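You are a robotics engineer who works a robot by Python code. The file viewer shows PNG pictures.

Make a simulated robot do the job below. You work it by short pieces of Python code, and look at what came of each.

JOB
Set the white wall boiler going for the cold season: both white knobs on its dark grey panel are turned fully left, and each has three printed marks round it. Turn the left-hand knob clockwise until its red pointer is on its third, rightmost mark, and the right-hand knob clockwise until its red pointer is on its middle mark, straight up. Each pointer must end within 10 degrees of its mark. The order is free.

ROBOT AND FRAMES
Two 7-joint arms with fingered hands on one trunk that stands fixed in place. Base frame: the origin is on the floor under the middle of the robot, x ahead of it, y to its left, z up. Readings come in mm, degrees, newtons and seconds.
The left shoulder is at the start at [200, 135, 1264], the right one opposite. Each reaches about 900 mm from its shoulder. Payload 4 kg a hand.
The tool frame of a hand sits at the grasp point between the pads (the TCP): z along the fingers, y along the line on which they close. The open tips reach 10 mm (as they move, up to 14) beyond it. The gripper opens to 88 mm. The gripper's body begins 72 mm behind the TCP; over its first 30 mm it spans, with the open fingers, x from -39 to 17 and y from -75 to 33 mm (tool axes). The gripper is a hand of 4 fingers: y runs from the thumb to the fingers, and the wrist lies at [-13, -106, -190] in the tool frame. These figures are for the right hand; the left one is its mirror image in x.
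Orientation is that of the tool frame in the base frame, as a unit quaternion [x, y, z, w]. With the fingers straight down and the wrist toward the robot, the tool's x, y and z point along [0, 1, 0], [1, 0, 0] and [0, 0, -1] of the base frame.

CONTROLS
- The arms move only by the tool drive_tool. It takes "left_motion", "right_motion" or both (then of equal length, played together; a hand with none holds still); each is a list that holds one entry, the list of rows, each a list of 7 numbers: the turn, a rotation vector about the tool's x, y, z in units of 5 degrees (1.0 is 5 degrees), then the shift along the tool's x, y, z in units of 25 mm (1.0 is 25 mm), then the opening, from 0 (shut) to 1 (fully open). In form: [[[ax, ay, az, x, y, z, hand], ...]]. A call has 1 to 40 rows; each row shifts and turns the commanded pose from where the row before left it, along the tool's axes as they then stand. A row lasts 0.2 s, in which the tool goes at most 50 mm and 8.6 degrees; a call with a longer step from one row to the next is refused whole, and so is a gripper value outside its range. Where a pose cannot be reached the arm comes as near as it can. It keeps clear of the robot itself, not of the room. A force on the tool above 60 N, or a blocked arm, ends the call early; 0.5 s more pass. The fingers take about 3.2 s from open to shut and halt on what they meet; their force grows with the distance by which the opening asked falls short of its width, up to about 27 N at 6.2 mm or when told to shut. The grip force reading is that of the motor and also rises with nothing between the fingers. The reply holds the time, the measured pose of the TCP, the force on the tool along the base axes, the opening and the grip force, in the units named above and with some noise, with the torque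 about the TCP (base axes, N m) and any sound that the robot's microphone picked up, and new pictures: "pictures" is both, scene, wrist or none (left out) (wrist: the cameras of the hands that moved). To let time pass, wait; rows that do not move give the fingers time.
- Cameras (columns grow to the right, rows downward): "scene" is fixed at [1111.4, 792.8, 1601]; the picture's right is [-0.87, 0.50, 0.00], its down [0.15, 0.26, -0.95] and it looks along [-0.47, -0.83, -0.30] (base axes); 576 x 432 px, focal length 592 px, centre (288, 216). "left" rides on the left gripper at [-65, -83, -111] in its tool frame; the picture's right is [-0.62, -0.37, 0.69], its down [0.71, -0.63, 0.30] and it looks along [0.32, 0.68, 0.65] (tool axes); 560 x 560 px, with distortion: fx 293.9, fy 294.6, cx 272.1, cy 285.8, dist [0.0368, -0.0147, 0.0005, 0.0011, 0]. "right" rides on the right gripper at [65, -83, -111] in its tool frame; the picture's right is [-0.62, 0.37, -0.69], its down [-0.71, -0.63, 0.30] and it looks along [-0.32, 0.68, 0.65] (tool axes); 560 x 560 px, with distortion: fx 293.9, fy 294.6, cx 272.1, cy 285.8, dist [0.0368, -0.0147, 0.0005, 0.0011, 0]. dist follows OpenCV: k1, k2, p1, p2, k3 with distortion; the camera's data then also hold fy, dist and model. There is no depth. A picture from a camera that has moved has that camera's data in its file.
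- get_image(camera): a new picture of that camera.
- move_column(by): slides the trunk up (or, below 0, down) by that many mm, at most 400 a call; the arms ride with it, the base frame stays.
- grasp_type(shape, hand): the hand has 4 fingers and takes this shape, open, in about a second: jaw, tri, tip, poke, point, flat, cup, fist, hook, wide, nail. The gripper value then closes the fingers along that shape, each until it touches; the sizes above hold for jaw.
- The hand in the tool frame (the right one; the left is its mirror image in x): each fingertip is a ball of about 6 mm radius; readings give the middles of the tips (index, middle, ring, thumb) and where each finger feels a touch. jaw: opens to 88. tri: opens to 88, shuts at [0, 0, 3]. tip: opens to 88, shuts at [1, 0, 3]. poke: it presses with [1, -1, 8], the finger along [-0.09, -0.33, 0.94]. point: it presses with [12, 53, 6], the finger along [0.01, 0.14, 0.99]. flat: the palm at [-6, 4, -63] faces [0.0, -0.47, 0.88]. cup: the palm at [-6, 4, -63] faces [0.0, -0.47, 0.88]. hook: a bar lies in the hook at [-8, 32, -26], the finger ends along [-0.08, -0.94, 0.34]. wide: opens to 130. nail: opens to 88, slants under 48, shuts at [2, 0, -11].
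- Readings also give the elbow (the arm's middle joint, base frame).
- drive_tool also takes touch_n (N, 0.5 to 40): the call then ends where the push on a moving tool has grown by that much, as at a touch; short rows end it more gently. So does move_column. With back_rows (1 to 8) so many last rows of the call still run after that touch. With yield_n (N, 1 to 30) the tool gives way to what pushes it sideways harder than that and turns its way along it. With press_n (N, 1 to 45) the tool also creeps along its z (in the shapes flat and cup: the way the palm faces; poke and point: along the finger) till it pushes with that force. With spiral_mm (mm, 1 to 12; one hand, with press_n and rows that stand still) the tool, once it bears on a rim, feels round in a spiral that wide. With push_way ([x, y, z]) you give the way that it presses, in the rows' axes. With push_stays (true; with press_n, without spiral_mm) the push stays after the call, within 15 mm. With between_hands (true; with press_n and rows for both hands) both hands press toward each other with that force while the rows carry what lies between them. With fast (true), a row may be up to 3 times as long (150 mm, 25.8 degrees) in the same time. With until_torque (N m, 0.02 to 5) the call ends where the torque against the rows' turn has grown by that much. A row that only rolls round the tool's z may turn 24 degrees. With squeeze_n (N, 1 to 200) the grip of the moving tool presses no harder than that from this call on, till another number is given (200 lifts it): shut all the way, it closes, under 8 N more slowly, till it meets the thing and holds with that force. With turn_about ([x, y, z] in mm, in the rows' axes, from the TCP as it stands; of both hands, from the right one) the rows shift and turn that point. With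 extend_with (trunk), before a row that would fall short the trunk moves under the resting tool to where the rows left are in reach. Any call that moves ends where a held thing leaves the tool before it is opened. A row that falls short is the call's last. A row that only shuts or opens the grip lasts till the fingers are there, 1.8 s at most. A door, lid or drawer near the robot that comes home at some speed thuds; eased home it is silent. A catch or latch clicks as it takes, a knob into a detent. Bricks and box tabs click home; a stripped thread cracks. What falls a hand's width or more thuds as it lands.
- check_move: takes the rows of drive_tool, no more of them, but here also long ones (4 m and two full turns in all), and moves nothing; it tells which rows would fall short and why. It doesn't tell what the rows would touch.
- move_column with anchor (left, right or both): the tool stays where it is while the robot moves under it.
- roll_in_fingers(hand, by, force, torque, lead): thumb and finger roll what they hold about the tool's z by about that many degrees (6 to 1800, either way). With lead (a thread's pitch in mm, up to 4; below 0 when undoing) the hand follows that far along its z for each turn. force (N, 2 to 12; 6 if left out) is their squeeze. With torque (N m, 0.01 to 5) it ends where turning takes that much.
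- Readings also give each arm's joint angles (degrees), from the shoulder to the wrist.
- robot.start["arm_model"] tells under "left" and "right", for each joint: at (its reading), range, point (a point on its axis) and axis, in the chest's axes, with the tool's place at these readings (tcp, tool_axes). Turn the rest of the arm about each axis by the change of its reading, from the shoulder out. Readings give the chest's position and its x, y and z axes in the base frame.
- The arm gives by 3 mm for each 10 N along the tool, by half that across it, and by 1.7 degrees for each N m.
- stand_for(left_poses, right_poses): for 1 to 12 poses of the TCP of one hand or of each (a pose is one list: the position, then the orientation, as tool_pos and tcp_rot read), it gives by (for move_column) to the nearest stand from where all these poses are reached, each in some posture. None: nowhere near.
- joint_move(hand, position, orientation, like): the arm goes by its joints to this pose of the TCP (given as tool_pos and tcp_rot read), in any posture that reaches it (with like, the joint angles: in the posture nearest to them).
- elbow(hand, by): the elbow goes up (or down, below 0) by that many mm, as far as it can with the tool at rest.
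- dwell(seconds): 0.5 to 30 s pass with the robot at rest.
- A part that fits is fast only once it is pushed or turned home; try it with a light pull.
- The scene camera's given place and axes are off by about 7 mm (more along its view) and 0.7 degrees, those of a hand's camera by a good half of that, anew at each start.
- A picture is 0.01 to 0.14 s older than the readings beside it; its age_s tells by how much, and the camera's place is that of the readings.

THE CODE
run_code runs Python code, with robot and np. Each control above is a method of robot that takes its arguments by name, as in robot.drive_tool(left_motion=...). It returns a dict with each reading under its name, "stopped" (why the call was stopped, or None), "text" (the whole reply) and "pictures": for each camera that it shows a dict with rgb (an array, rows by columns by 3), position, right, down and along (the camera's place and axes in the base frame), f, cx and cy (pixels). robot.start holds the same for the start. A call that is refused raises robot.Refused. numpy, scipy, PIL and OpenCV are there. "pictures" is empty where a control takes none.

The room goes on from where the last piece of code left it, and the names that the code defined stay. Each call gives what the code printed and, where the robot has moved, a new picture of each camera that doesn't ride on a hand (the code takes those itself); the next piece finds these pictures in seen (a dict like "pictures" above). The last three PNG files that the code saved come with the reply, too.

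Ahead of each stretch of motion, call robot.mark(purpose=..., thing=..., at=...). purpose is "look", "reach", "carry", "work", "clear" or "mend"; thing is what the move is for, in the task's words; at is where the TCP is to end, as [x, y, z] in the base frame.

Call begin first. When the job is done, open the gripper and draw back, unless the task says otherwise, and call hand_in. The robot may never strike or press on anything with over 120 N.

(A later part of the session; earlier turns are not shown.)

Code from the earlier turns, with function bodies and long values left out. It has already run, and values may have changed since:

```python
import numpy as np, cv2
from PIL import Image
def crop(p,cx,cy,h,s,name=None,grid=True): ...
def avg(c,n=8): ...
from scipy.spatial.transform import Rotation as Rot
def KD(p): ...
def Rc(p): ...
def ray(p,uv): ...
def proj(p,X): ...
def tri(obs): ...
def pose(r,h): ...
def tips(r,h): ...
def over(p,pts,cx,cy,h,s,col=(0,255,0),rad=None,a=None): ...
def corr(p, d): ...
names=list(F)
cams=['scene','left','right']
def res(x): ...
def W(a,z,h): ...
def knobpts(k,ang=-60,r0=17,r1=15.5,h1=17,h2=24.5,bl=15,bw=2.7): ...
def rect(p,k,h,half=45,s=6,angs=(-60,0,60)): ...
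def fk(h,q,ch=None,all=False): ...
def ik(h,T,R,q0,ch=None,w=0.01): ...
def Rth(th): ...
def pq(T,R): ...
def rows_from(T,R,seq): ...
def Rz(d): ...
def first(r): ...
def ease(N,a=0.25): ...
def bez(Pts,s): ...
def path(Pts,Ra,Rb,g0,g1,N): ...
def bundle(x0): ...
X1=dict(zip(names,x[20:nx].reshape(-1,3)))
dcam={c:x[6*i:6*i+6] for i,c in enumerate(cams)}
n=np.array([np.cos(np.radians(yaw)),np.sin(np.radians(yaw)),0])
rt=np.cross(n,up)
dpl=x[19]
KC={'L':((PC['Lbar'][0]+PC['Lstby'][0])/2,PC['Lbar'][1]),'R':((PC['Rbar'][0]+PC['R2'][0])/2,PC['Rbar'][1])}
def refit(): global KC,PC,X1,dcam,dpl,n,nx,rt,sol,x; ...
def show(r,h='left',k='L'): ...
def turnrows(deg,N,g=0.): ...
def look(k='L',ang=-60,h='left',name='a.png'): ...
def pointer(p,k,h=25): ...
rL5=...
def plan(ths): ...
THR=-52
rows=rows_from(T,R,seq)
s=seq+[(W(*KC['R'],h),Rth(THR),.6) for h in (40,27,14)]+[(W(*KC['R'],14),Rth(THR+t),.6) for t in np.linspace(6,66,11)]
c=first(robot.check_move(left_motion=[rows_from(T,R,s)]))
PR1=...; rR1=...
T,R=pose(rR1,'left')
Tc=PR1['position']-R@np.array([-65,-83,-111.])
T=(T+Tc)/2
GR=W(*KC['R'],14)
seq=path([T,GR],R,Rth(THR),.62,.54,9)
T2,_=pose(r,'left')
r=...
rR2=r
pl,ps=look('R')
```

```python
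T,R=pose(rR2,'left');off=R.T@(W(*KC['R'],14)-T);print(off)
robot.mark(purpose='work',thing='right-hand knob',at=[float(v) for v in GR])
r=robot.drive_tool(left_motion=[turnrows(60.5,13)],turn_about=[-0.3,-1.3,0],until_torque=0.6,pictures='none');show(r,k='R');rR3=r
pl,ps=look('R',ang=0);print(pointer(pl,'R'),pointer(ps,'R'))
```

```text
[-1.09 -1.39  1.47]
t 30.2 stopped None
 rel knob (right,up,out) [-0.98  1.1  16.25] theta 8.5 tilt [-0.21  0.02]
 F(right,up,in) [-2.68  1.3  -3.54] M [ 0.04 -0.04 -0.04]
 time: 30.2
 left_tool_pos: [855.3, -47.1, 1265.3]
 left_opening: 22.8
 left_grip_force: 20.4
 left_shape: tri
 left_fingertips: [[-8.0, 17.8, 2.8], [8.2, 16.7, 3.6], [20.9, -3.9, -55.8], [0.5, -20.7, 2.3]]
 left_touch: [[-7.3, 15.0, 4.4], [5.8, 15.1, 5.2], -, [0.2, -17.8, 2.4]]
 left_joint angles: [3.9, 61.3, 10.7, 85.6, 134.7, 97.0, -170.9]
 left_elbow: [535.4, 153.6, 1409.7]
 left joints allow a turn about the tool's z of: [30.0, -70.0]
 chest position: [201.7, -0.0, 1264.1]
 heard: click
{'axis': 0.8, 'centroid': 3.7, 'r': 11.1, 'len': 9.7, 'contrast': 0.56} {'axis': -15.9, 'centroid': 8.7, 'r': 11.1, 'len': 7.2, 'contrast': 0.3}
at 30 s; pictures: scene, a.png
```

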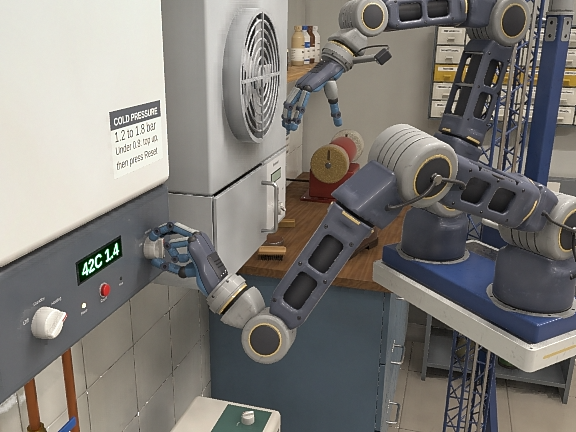

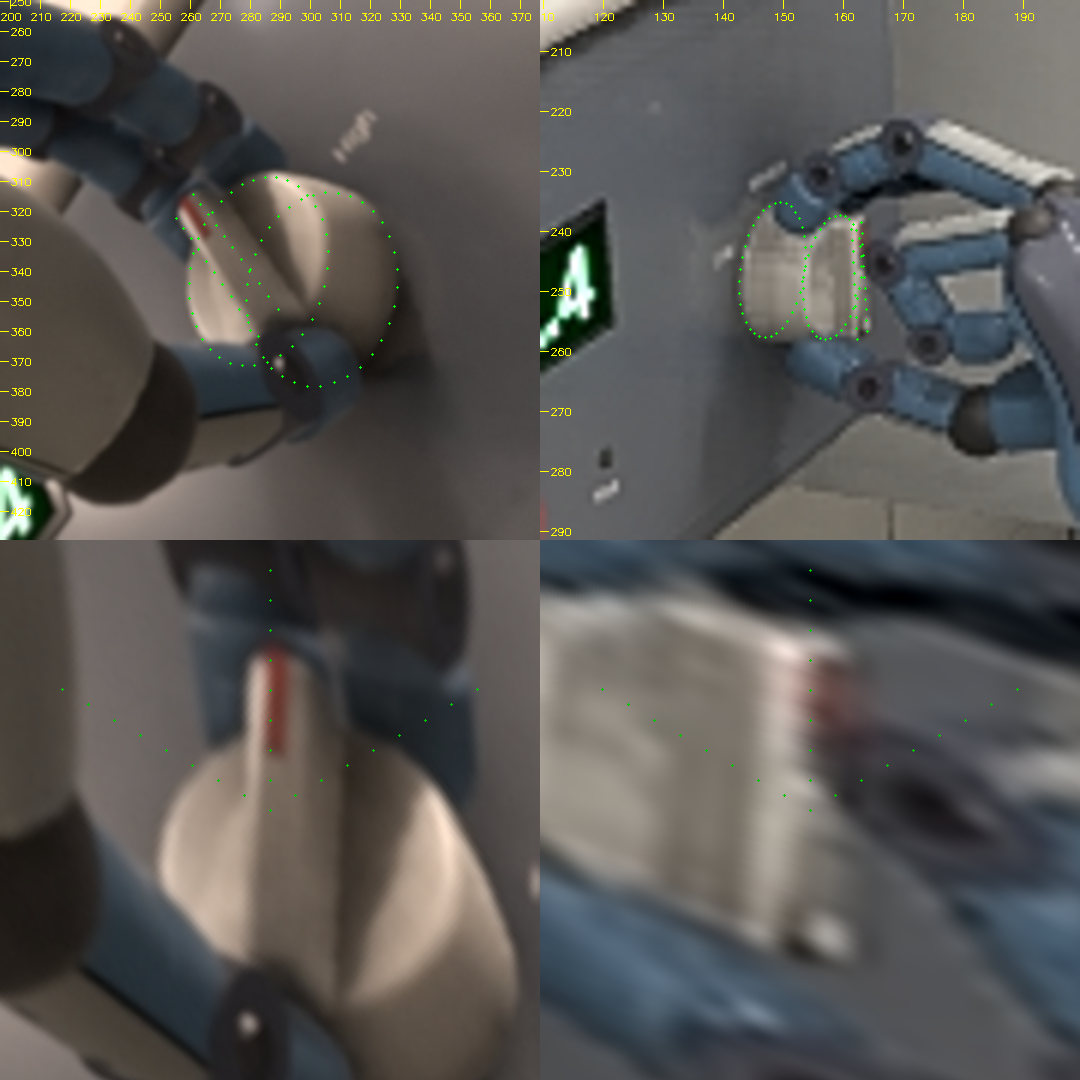

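```python
T,R=pose(rR3,'left')
E=T-n*135-rt*15
seq=path([T,T-n*80,E],R,Rz(10)@R,.62,1.,10);rows=rows_from(T,R,seq)
for q in rows: q[6]=min(1.,q[6])
c=first(robot.check_move(left_motion=[rows]));print(c)
if c.startswith('every'):
    robot.mark(purpose='clear',thing='right-hand knob',at=[float(v) for v in E])
    r=robot.drive_tool(left_motion=[[[0,0,0,0,0,0,.62]]],pictures='none');print(r['left_opening'],r['stopped'])
    if r['left_opening']>48:
        r=robot.drive_tool(left_motion=[rows],pictures='none');show(r,k='R')
        Qe={c:corr(avg(c,6),dcam[c]) for c in cams}
        for c in cams:
            for k in 'LR': print(c,k,pointer(Qe[c],k) if not (c=='left' and k=='L') else '')
        Image.fromarray(np.vstack([np.hstack([rect(Qe['scene'],k,25,half=27,s=10) for k in 'LR']),np.hstack([over(Qe['scene'],knobpts('L',60),48,320,27,10),over(Qe['scene'],knobpts('R',0),153,246,27,10)])])).save('a.png')
        Image.fromarray(np.hstack([over(Qe['right'],knobpts('L',60),224,33,27,10),over(Qe['right'],knobpts('R',0),248,156,27,10)])).save('b.png')
        Image.fromarray(Qe['left']['rgb']).resize((1120,1120),Image.BICUBIC).save('c.png')
```

```text
left hand would fall short: row 9 (row 9: joint 6, 7 at its end (1 is at the shoulder); short by 10.0 mm and 1.0 degrees; another posture of the arm reaches the last pose; with extend_with the robot looks for a place from which the rows are in reach)
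at 30 s; pictures: scene
```

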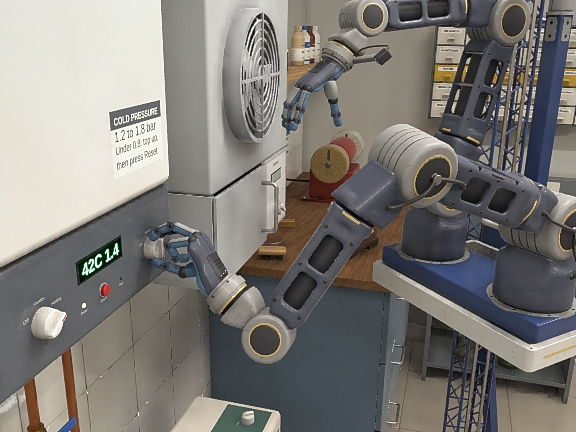

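```python
ok=None
for yaw_,pit in ((10,15),(15,20),(0,20),(25,10)):
    Re=Rz(yaw_)@Rot.from_rotvec(-rt*np.radians(pit)).as_matrix()@R
    seq=path([T,T-n*80,E],R,Re,.62,1.,10);rows=rows_from(T,R,seq)
    for q in rows: q[6]=min(1.,q[6])
    c=first(robot.check_move(left_motion=[rows]));print(yaw_,pit,Re[:,2],c)
    if c.startswith('every'): ok=rows;break
if ok:
    robot.mark(purpose='clear',thing='right-hand knob',at=[float(v) for v in E])
    r=robot.drive_tool(left_motion=[[[0,0,0,0,0,0,.62]]],pictures='none');print(r['left_opening'],r['stopped'])
    if r['left_opening']>48:
        r=robot.drive_tool(left_motion=[ok],pictures='none');show(r,k='R')
        Qe={c:corr(avg(c,6),dcam[c]) for c in cams}
        Image.fromarray(np.vstack([np.hstack([rect(Qe['scene'],k,25,half=27,s=10) for k in 'LR']),np.hstack([over(Qe['scene'],knobpts('L',60),48,320,27,10),over(Qe['scene'],knobpts('R',0),153,246,27,10)])])).save('a.png')
        Image.fromarray(np.hstack([over(Qe['right'],knobpts('L',60),224,33,27,10),over(Qe['right'],knobpts('R',0),248,156,27,10)])).save('b.png')
        Image.fromarray(Qe['left']['rgb']).resize((1120,1120),Image.BICUBIC).save('c.png')
        for c,k in (('scene','L'),('scene','R'),('left','R'),('right','L'),('right','R')): print(c,k,pointer(Qe[c],k))
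```

```text
10 15 [ 0.79 -0.55 -0.26] every row is in reach
56.7 None
t 34.8 stopped None
 rel knob (right,up,out) [-12.66   0.7  149.63] theta 6.3 tilt [ -9.32 -14.91]
 F(right,up,in) [-0.35 -0.2   0.64] M [ 0.01 -0.01  0.01]
 time: 34.8
 left_tool_pos: [769.4, 55.6, 1264.9]
 left_opening: 87.7
 left_grip_force: 0.0
 left_shape: tri
 left_fingertips: [[-7.1, 49.5, 2.1], [6.2, 50.1, 3.1], [20.8, -5.9, -47.4], [0.3, -50.2, 0.6]]
 left_joint angles: [6.5, 43.2, -3.1, 116.6, 135.2, 99.3, -172.2]
 left_elbow: [472.9, 168.0, 1503.0]
 left joints allow a turn about the tool's z of: [20.0, -40.0]
 chest position: [201.8, -0.3, 1265.4]
scene L {'axis': 64.9, 'centroid': 61.9, 'r': 11.7, 'len': 9.4, 'contrast': 0.44}
scene R {'axis': -1.9, 'centroid': 12.4, 'r': 9.9, 'len': 6.6, 'contrast': 0.44}
left R {'axis': 1.1, 'centroid': 0.6, 'r': 10.9, 'len': 8.4, 'contrast': 0.37}
right L {'axis': 59.5, 'centroid': 64.4, 'r': 11.6, 'len': 9.8, 'contrast': 0.28}
right R {'axis': 9.9, 'centroid': 9.7, 'r': 10.8, 'len': 8.5, 'contrast': 0.26}
at 35 s; pictures: scene, a.png, b.png, c.png
```

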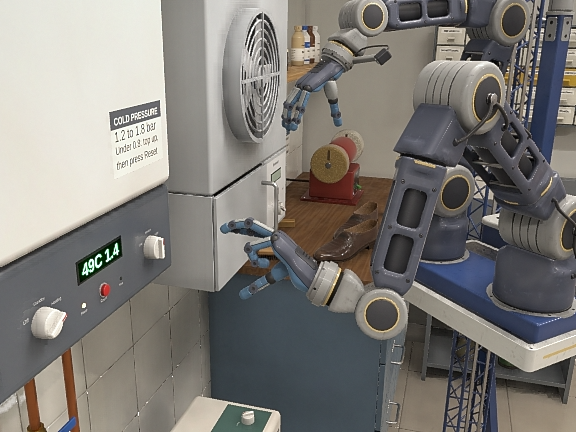

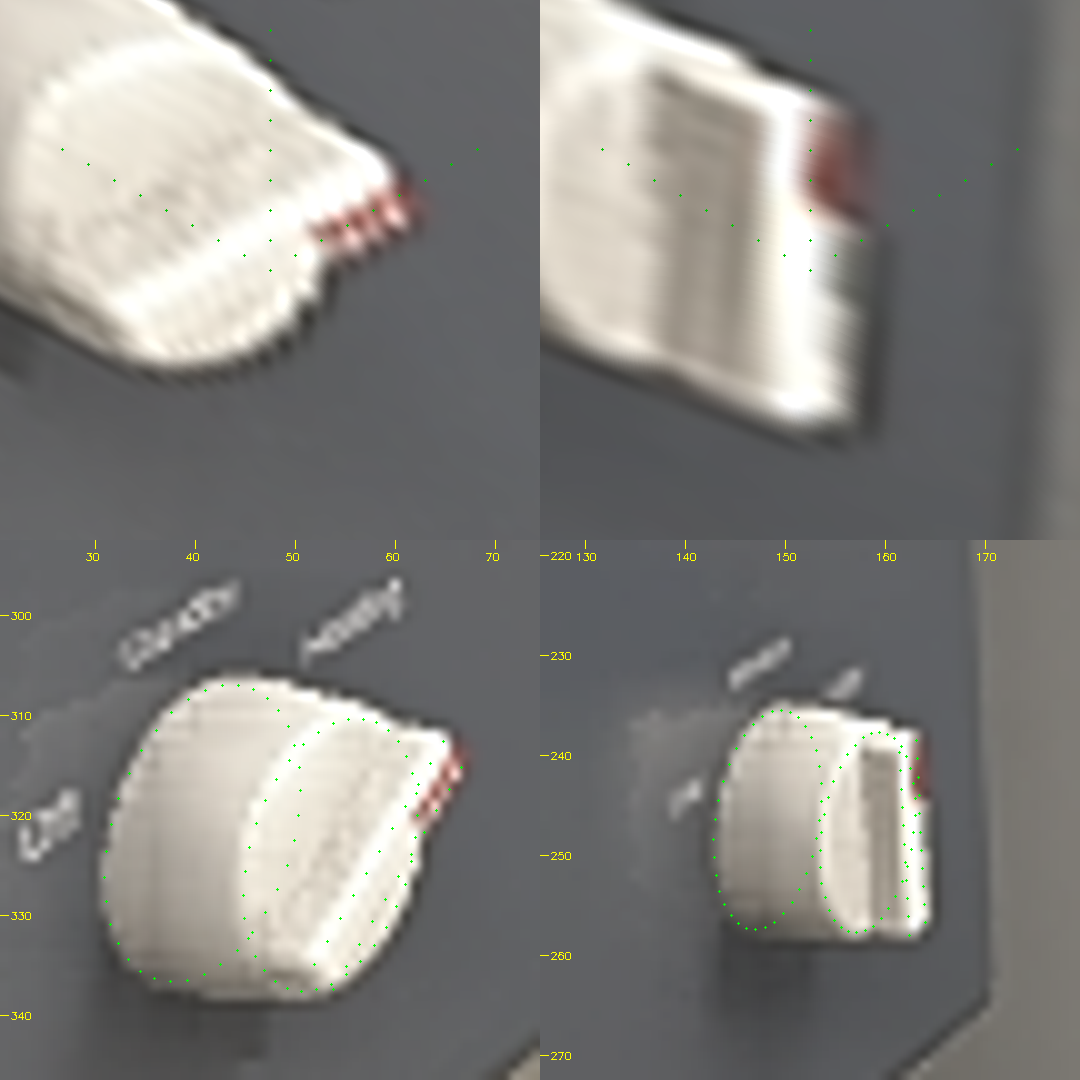

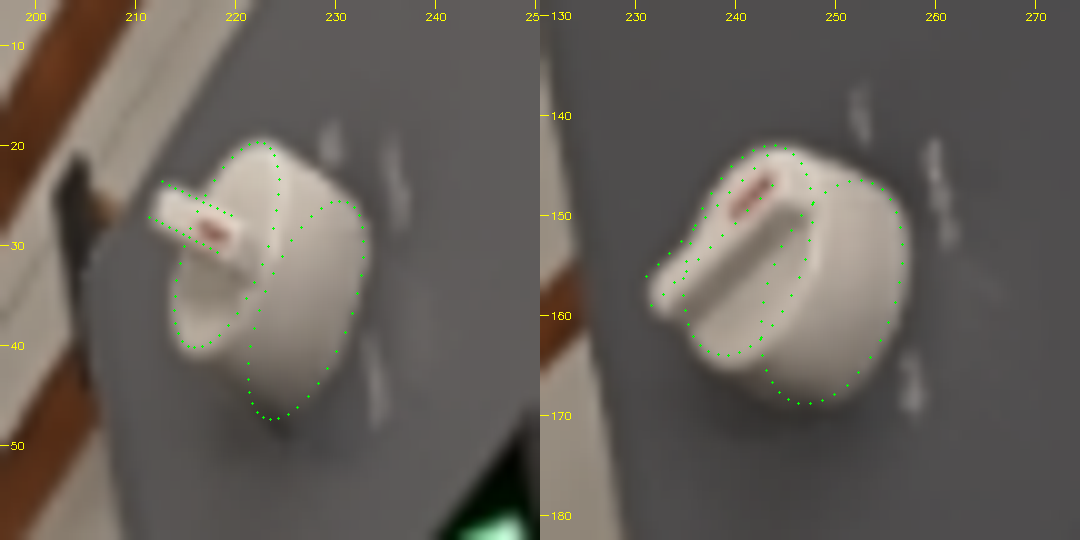

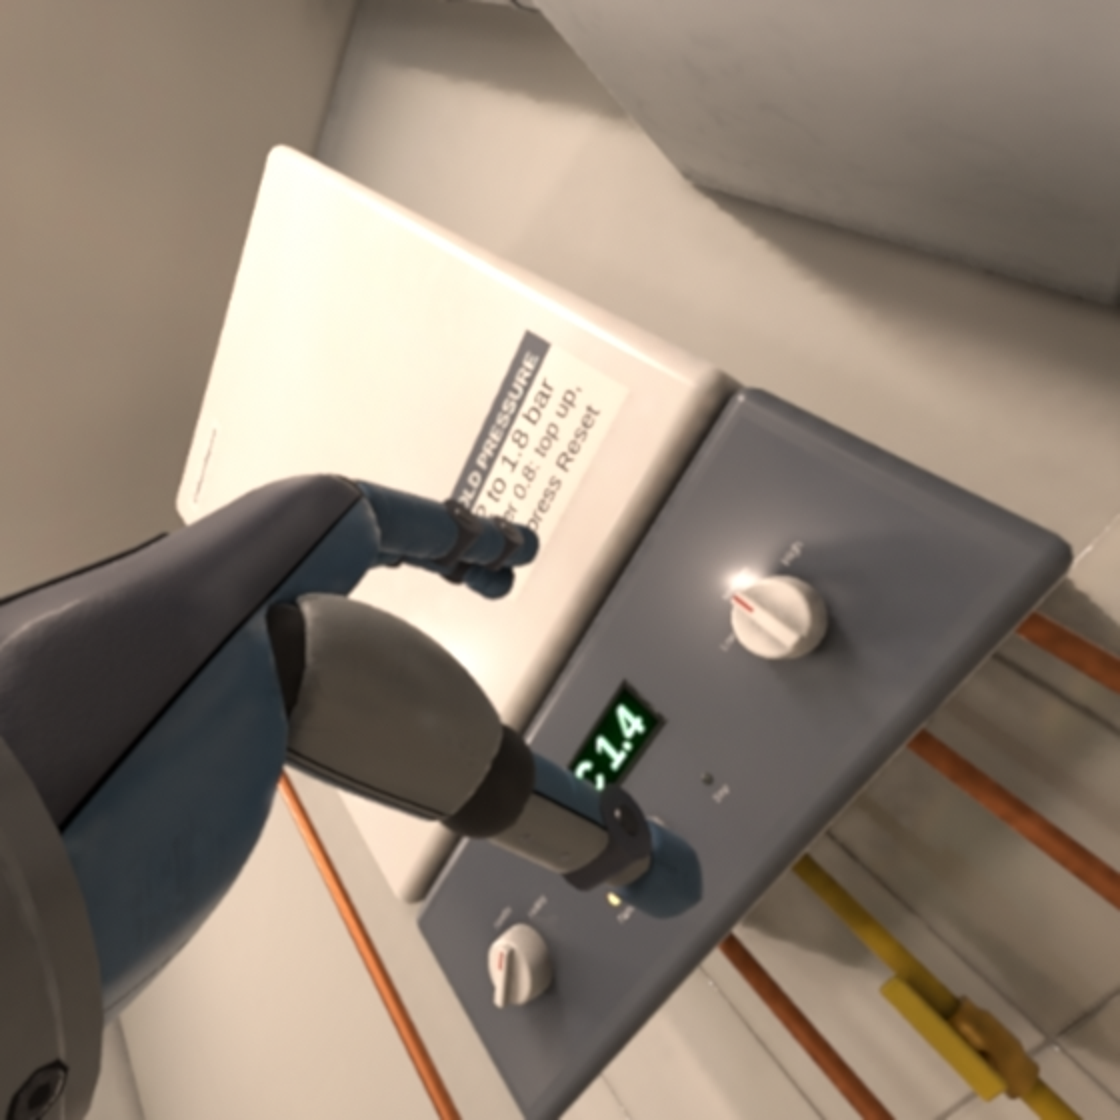

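```python
Image.fromarray(np.vstack([np.hstack([rect(Qe[c],k,25,half=27,s=10,angs=(-60,0,60,180,240)) for k in 'LR']) for c in ('left','right')])).save('a.png')
print(pointer(Qe['left'],'L'),pointer(Qe['left'],'R'))
```

```text
{'axis': 67.1, 'centroid': 56.8, 'r': 10.5, 'len': 9.3, 'contrast': 0.23} {'axis': 1.1, 'centroid': 0.6, 'r': 10.9, 'len': 8.4, 'contrast': 0.37}
at 35 s; pictures: a.png
```

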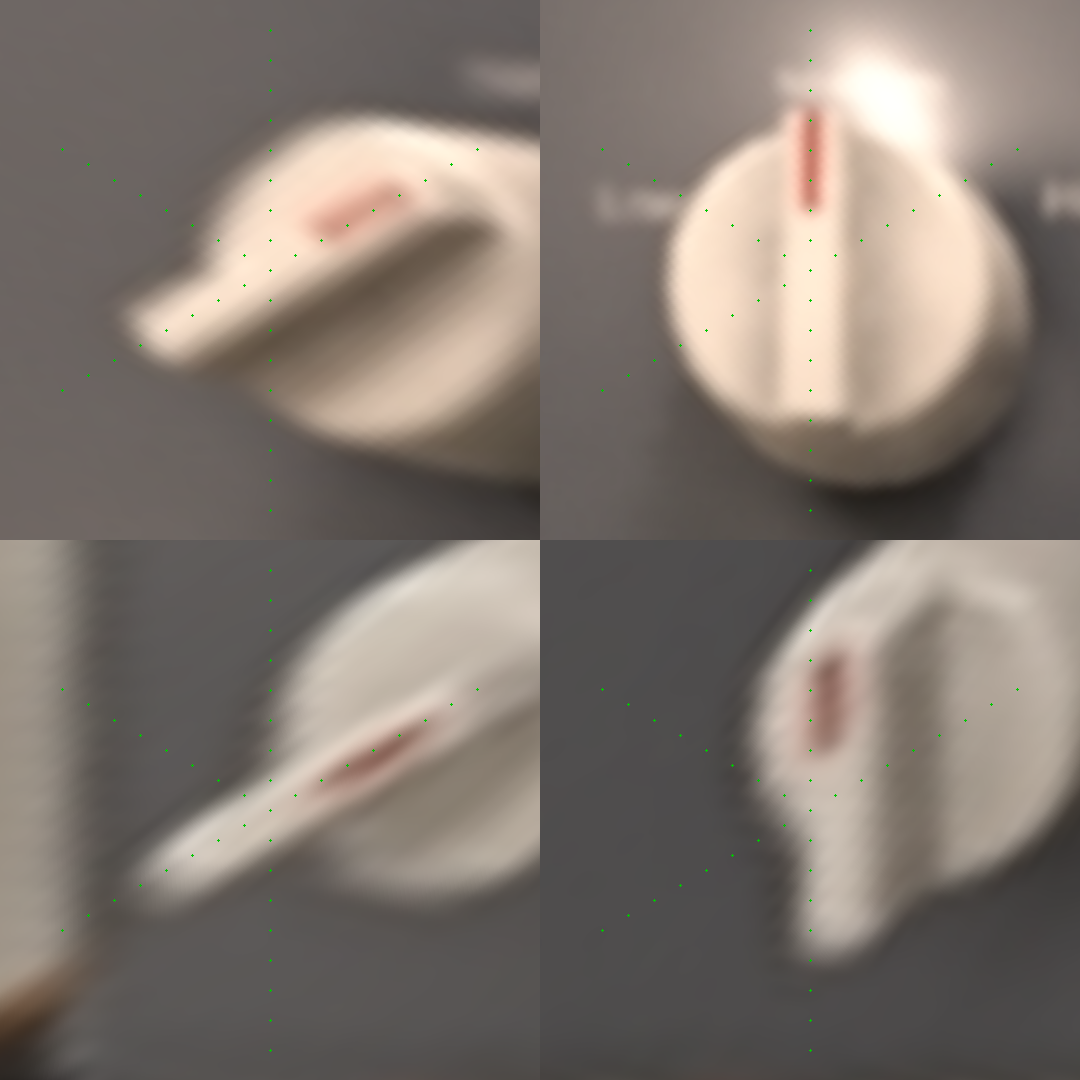

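Request:
hand_in()

```text
Handed in.
```

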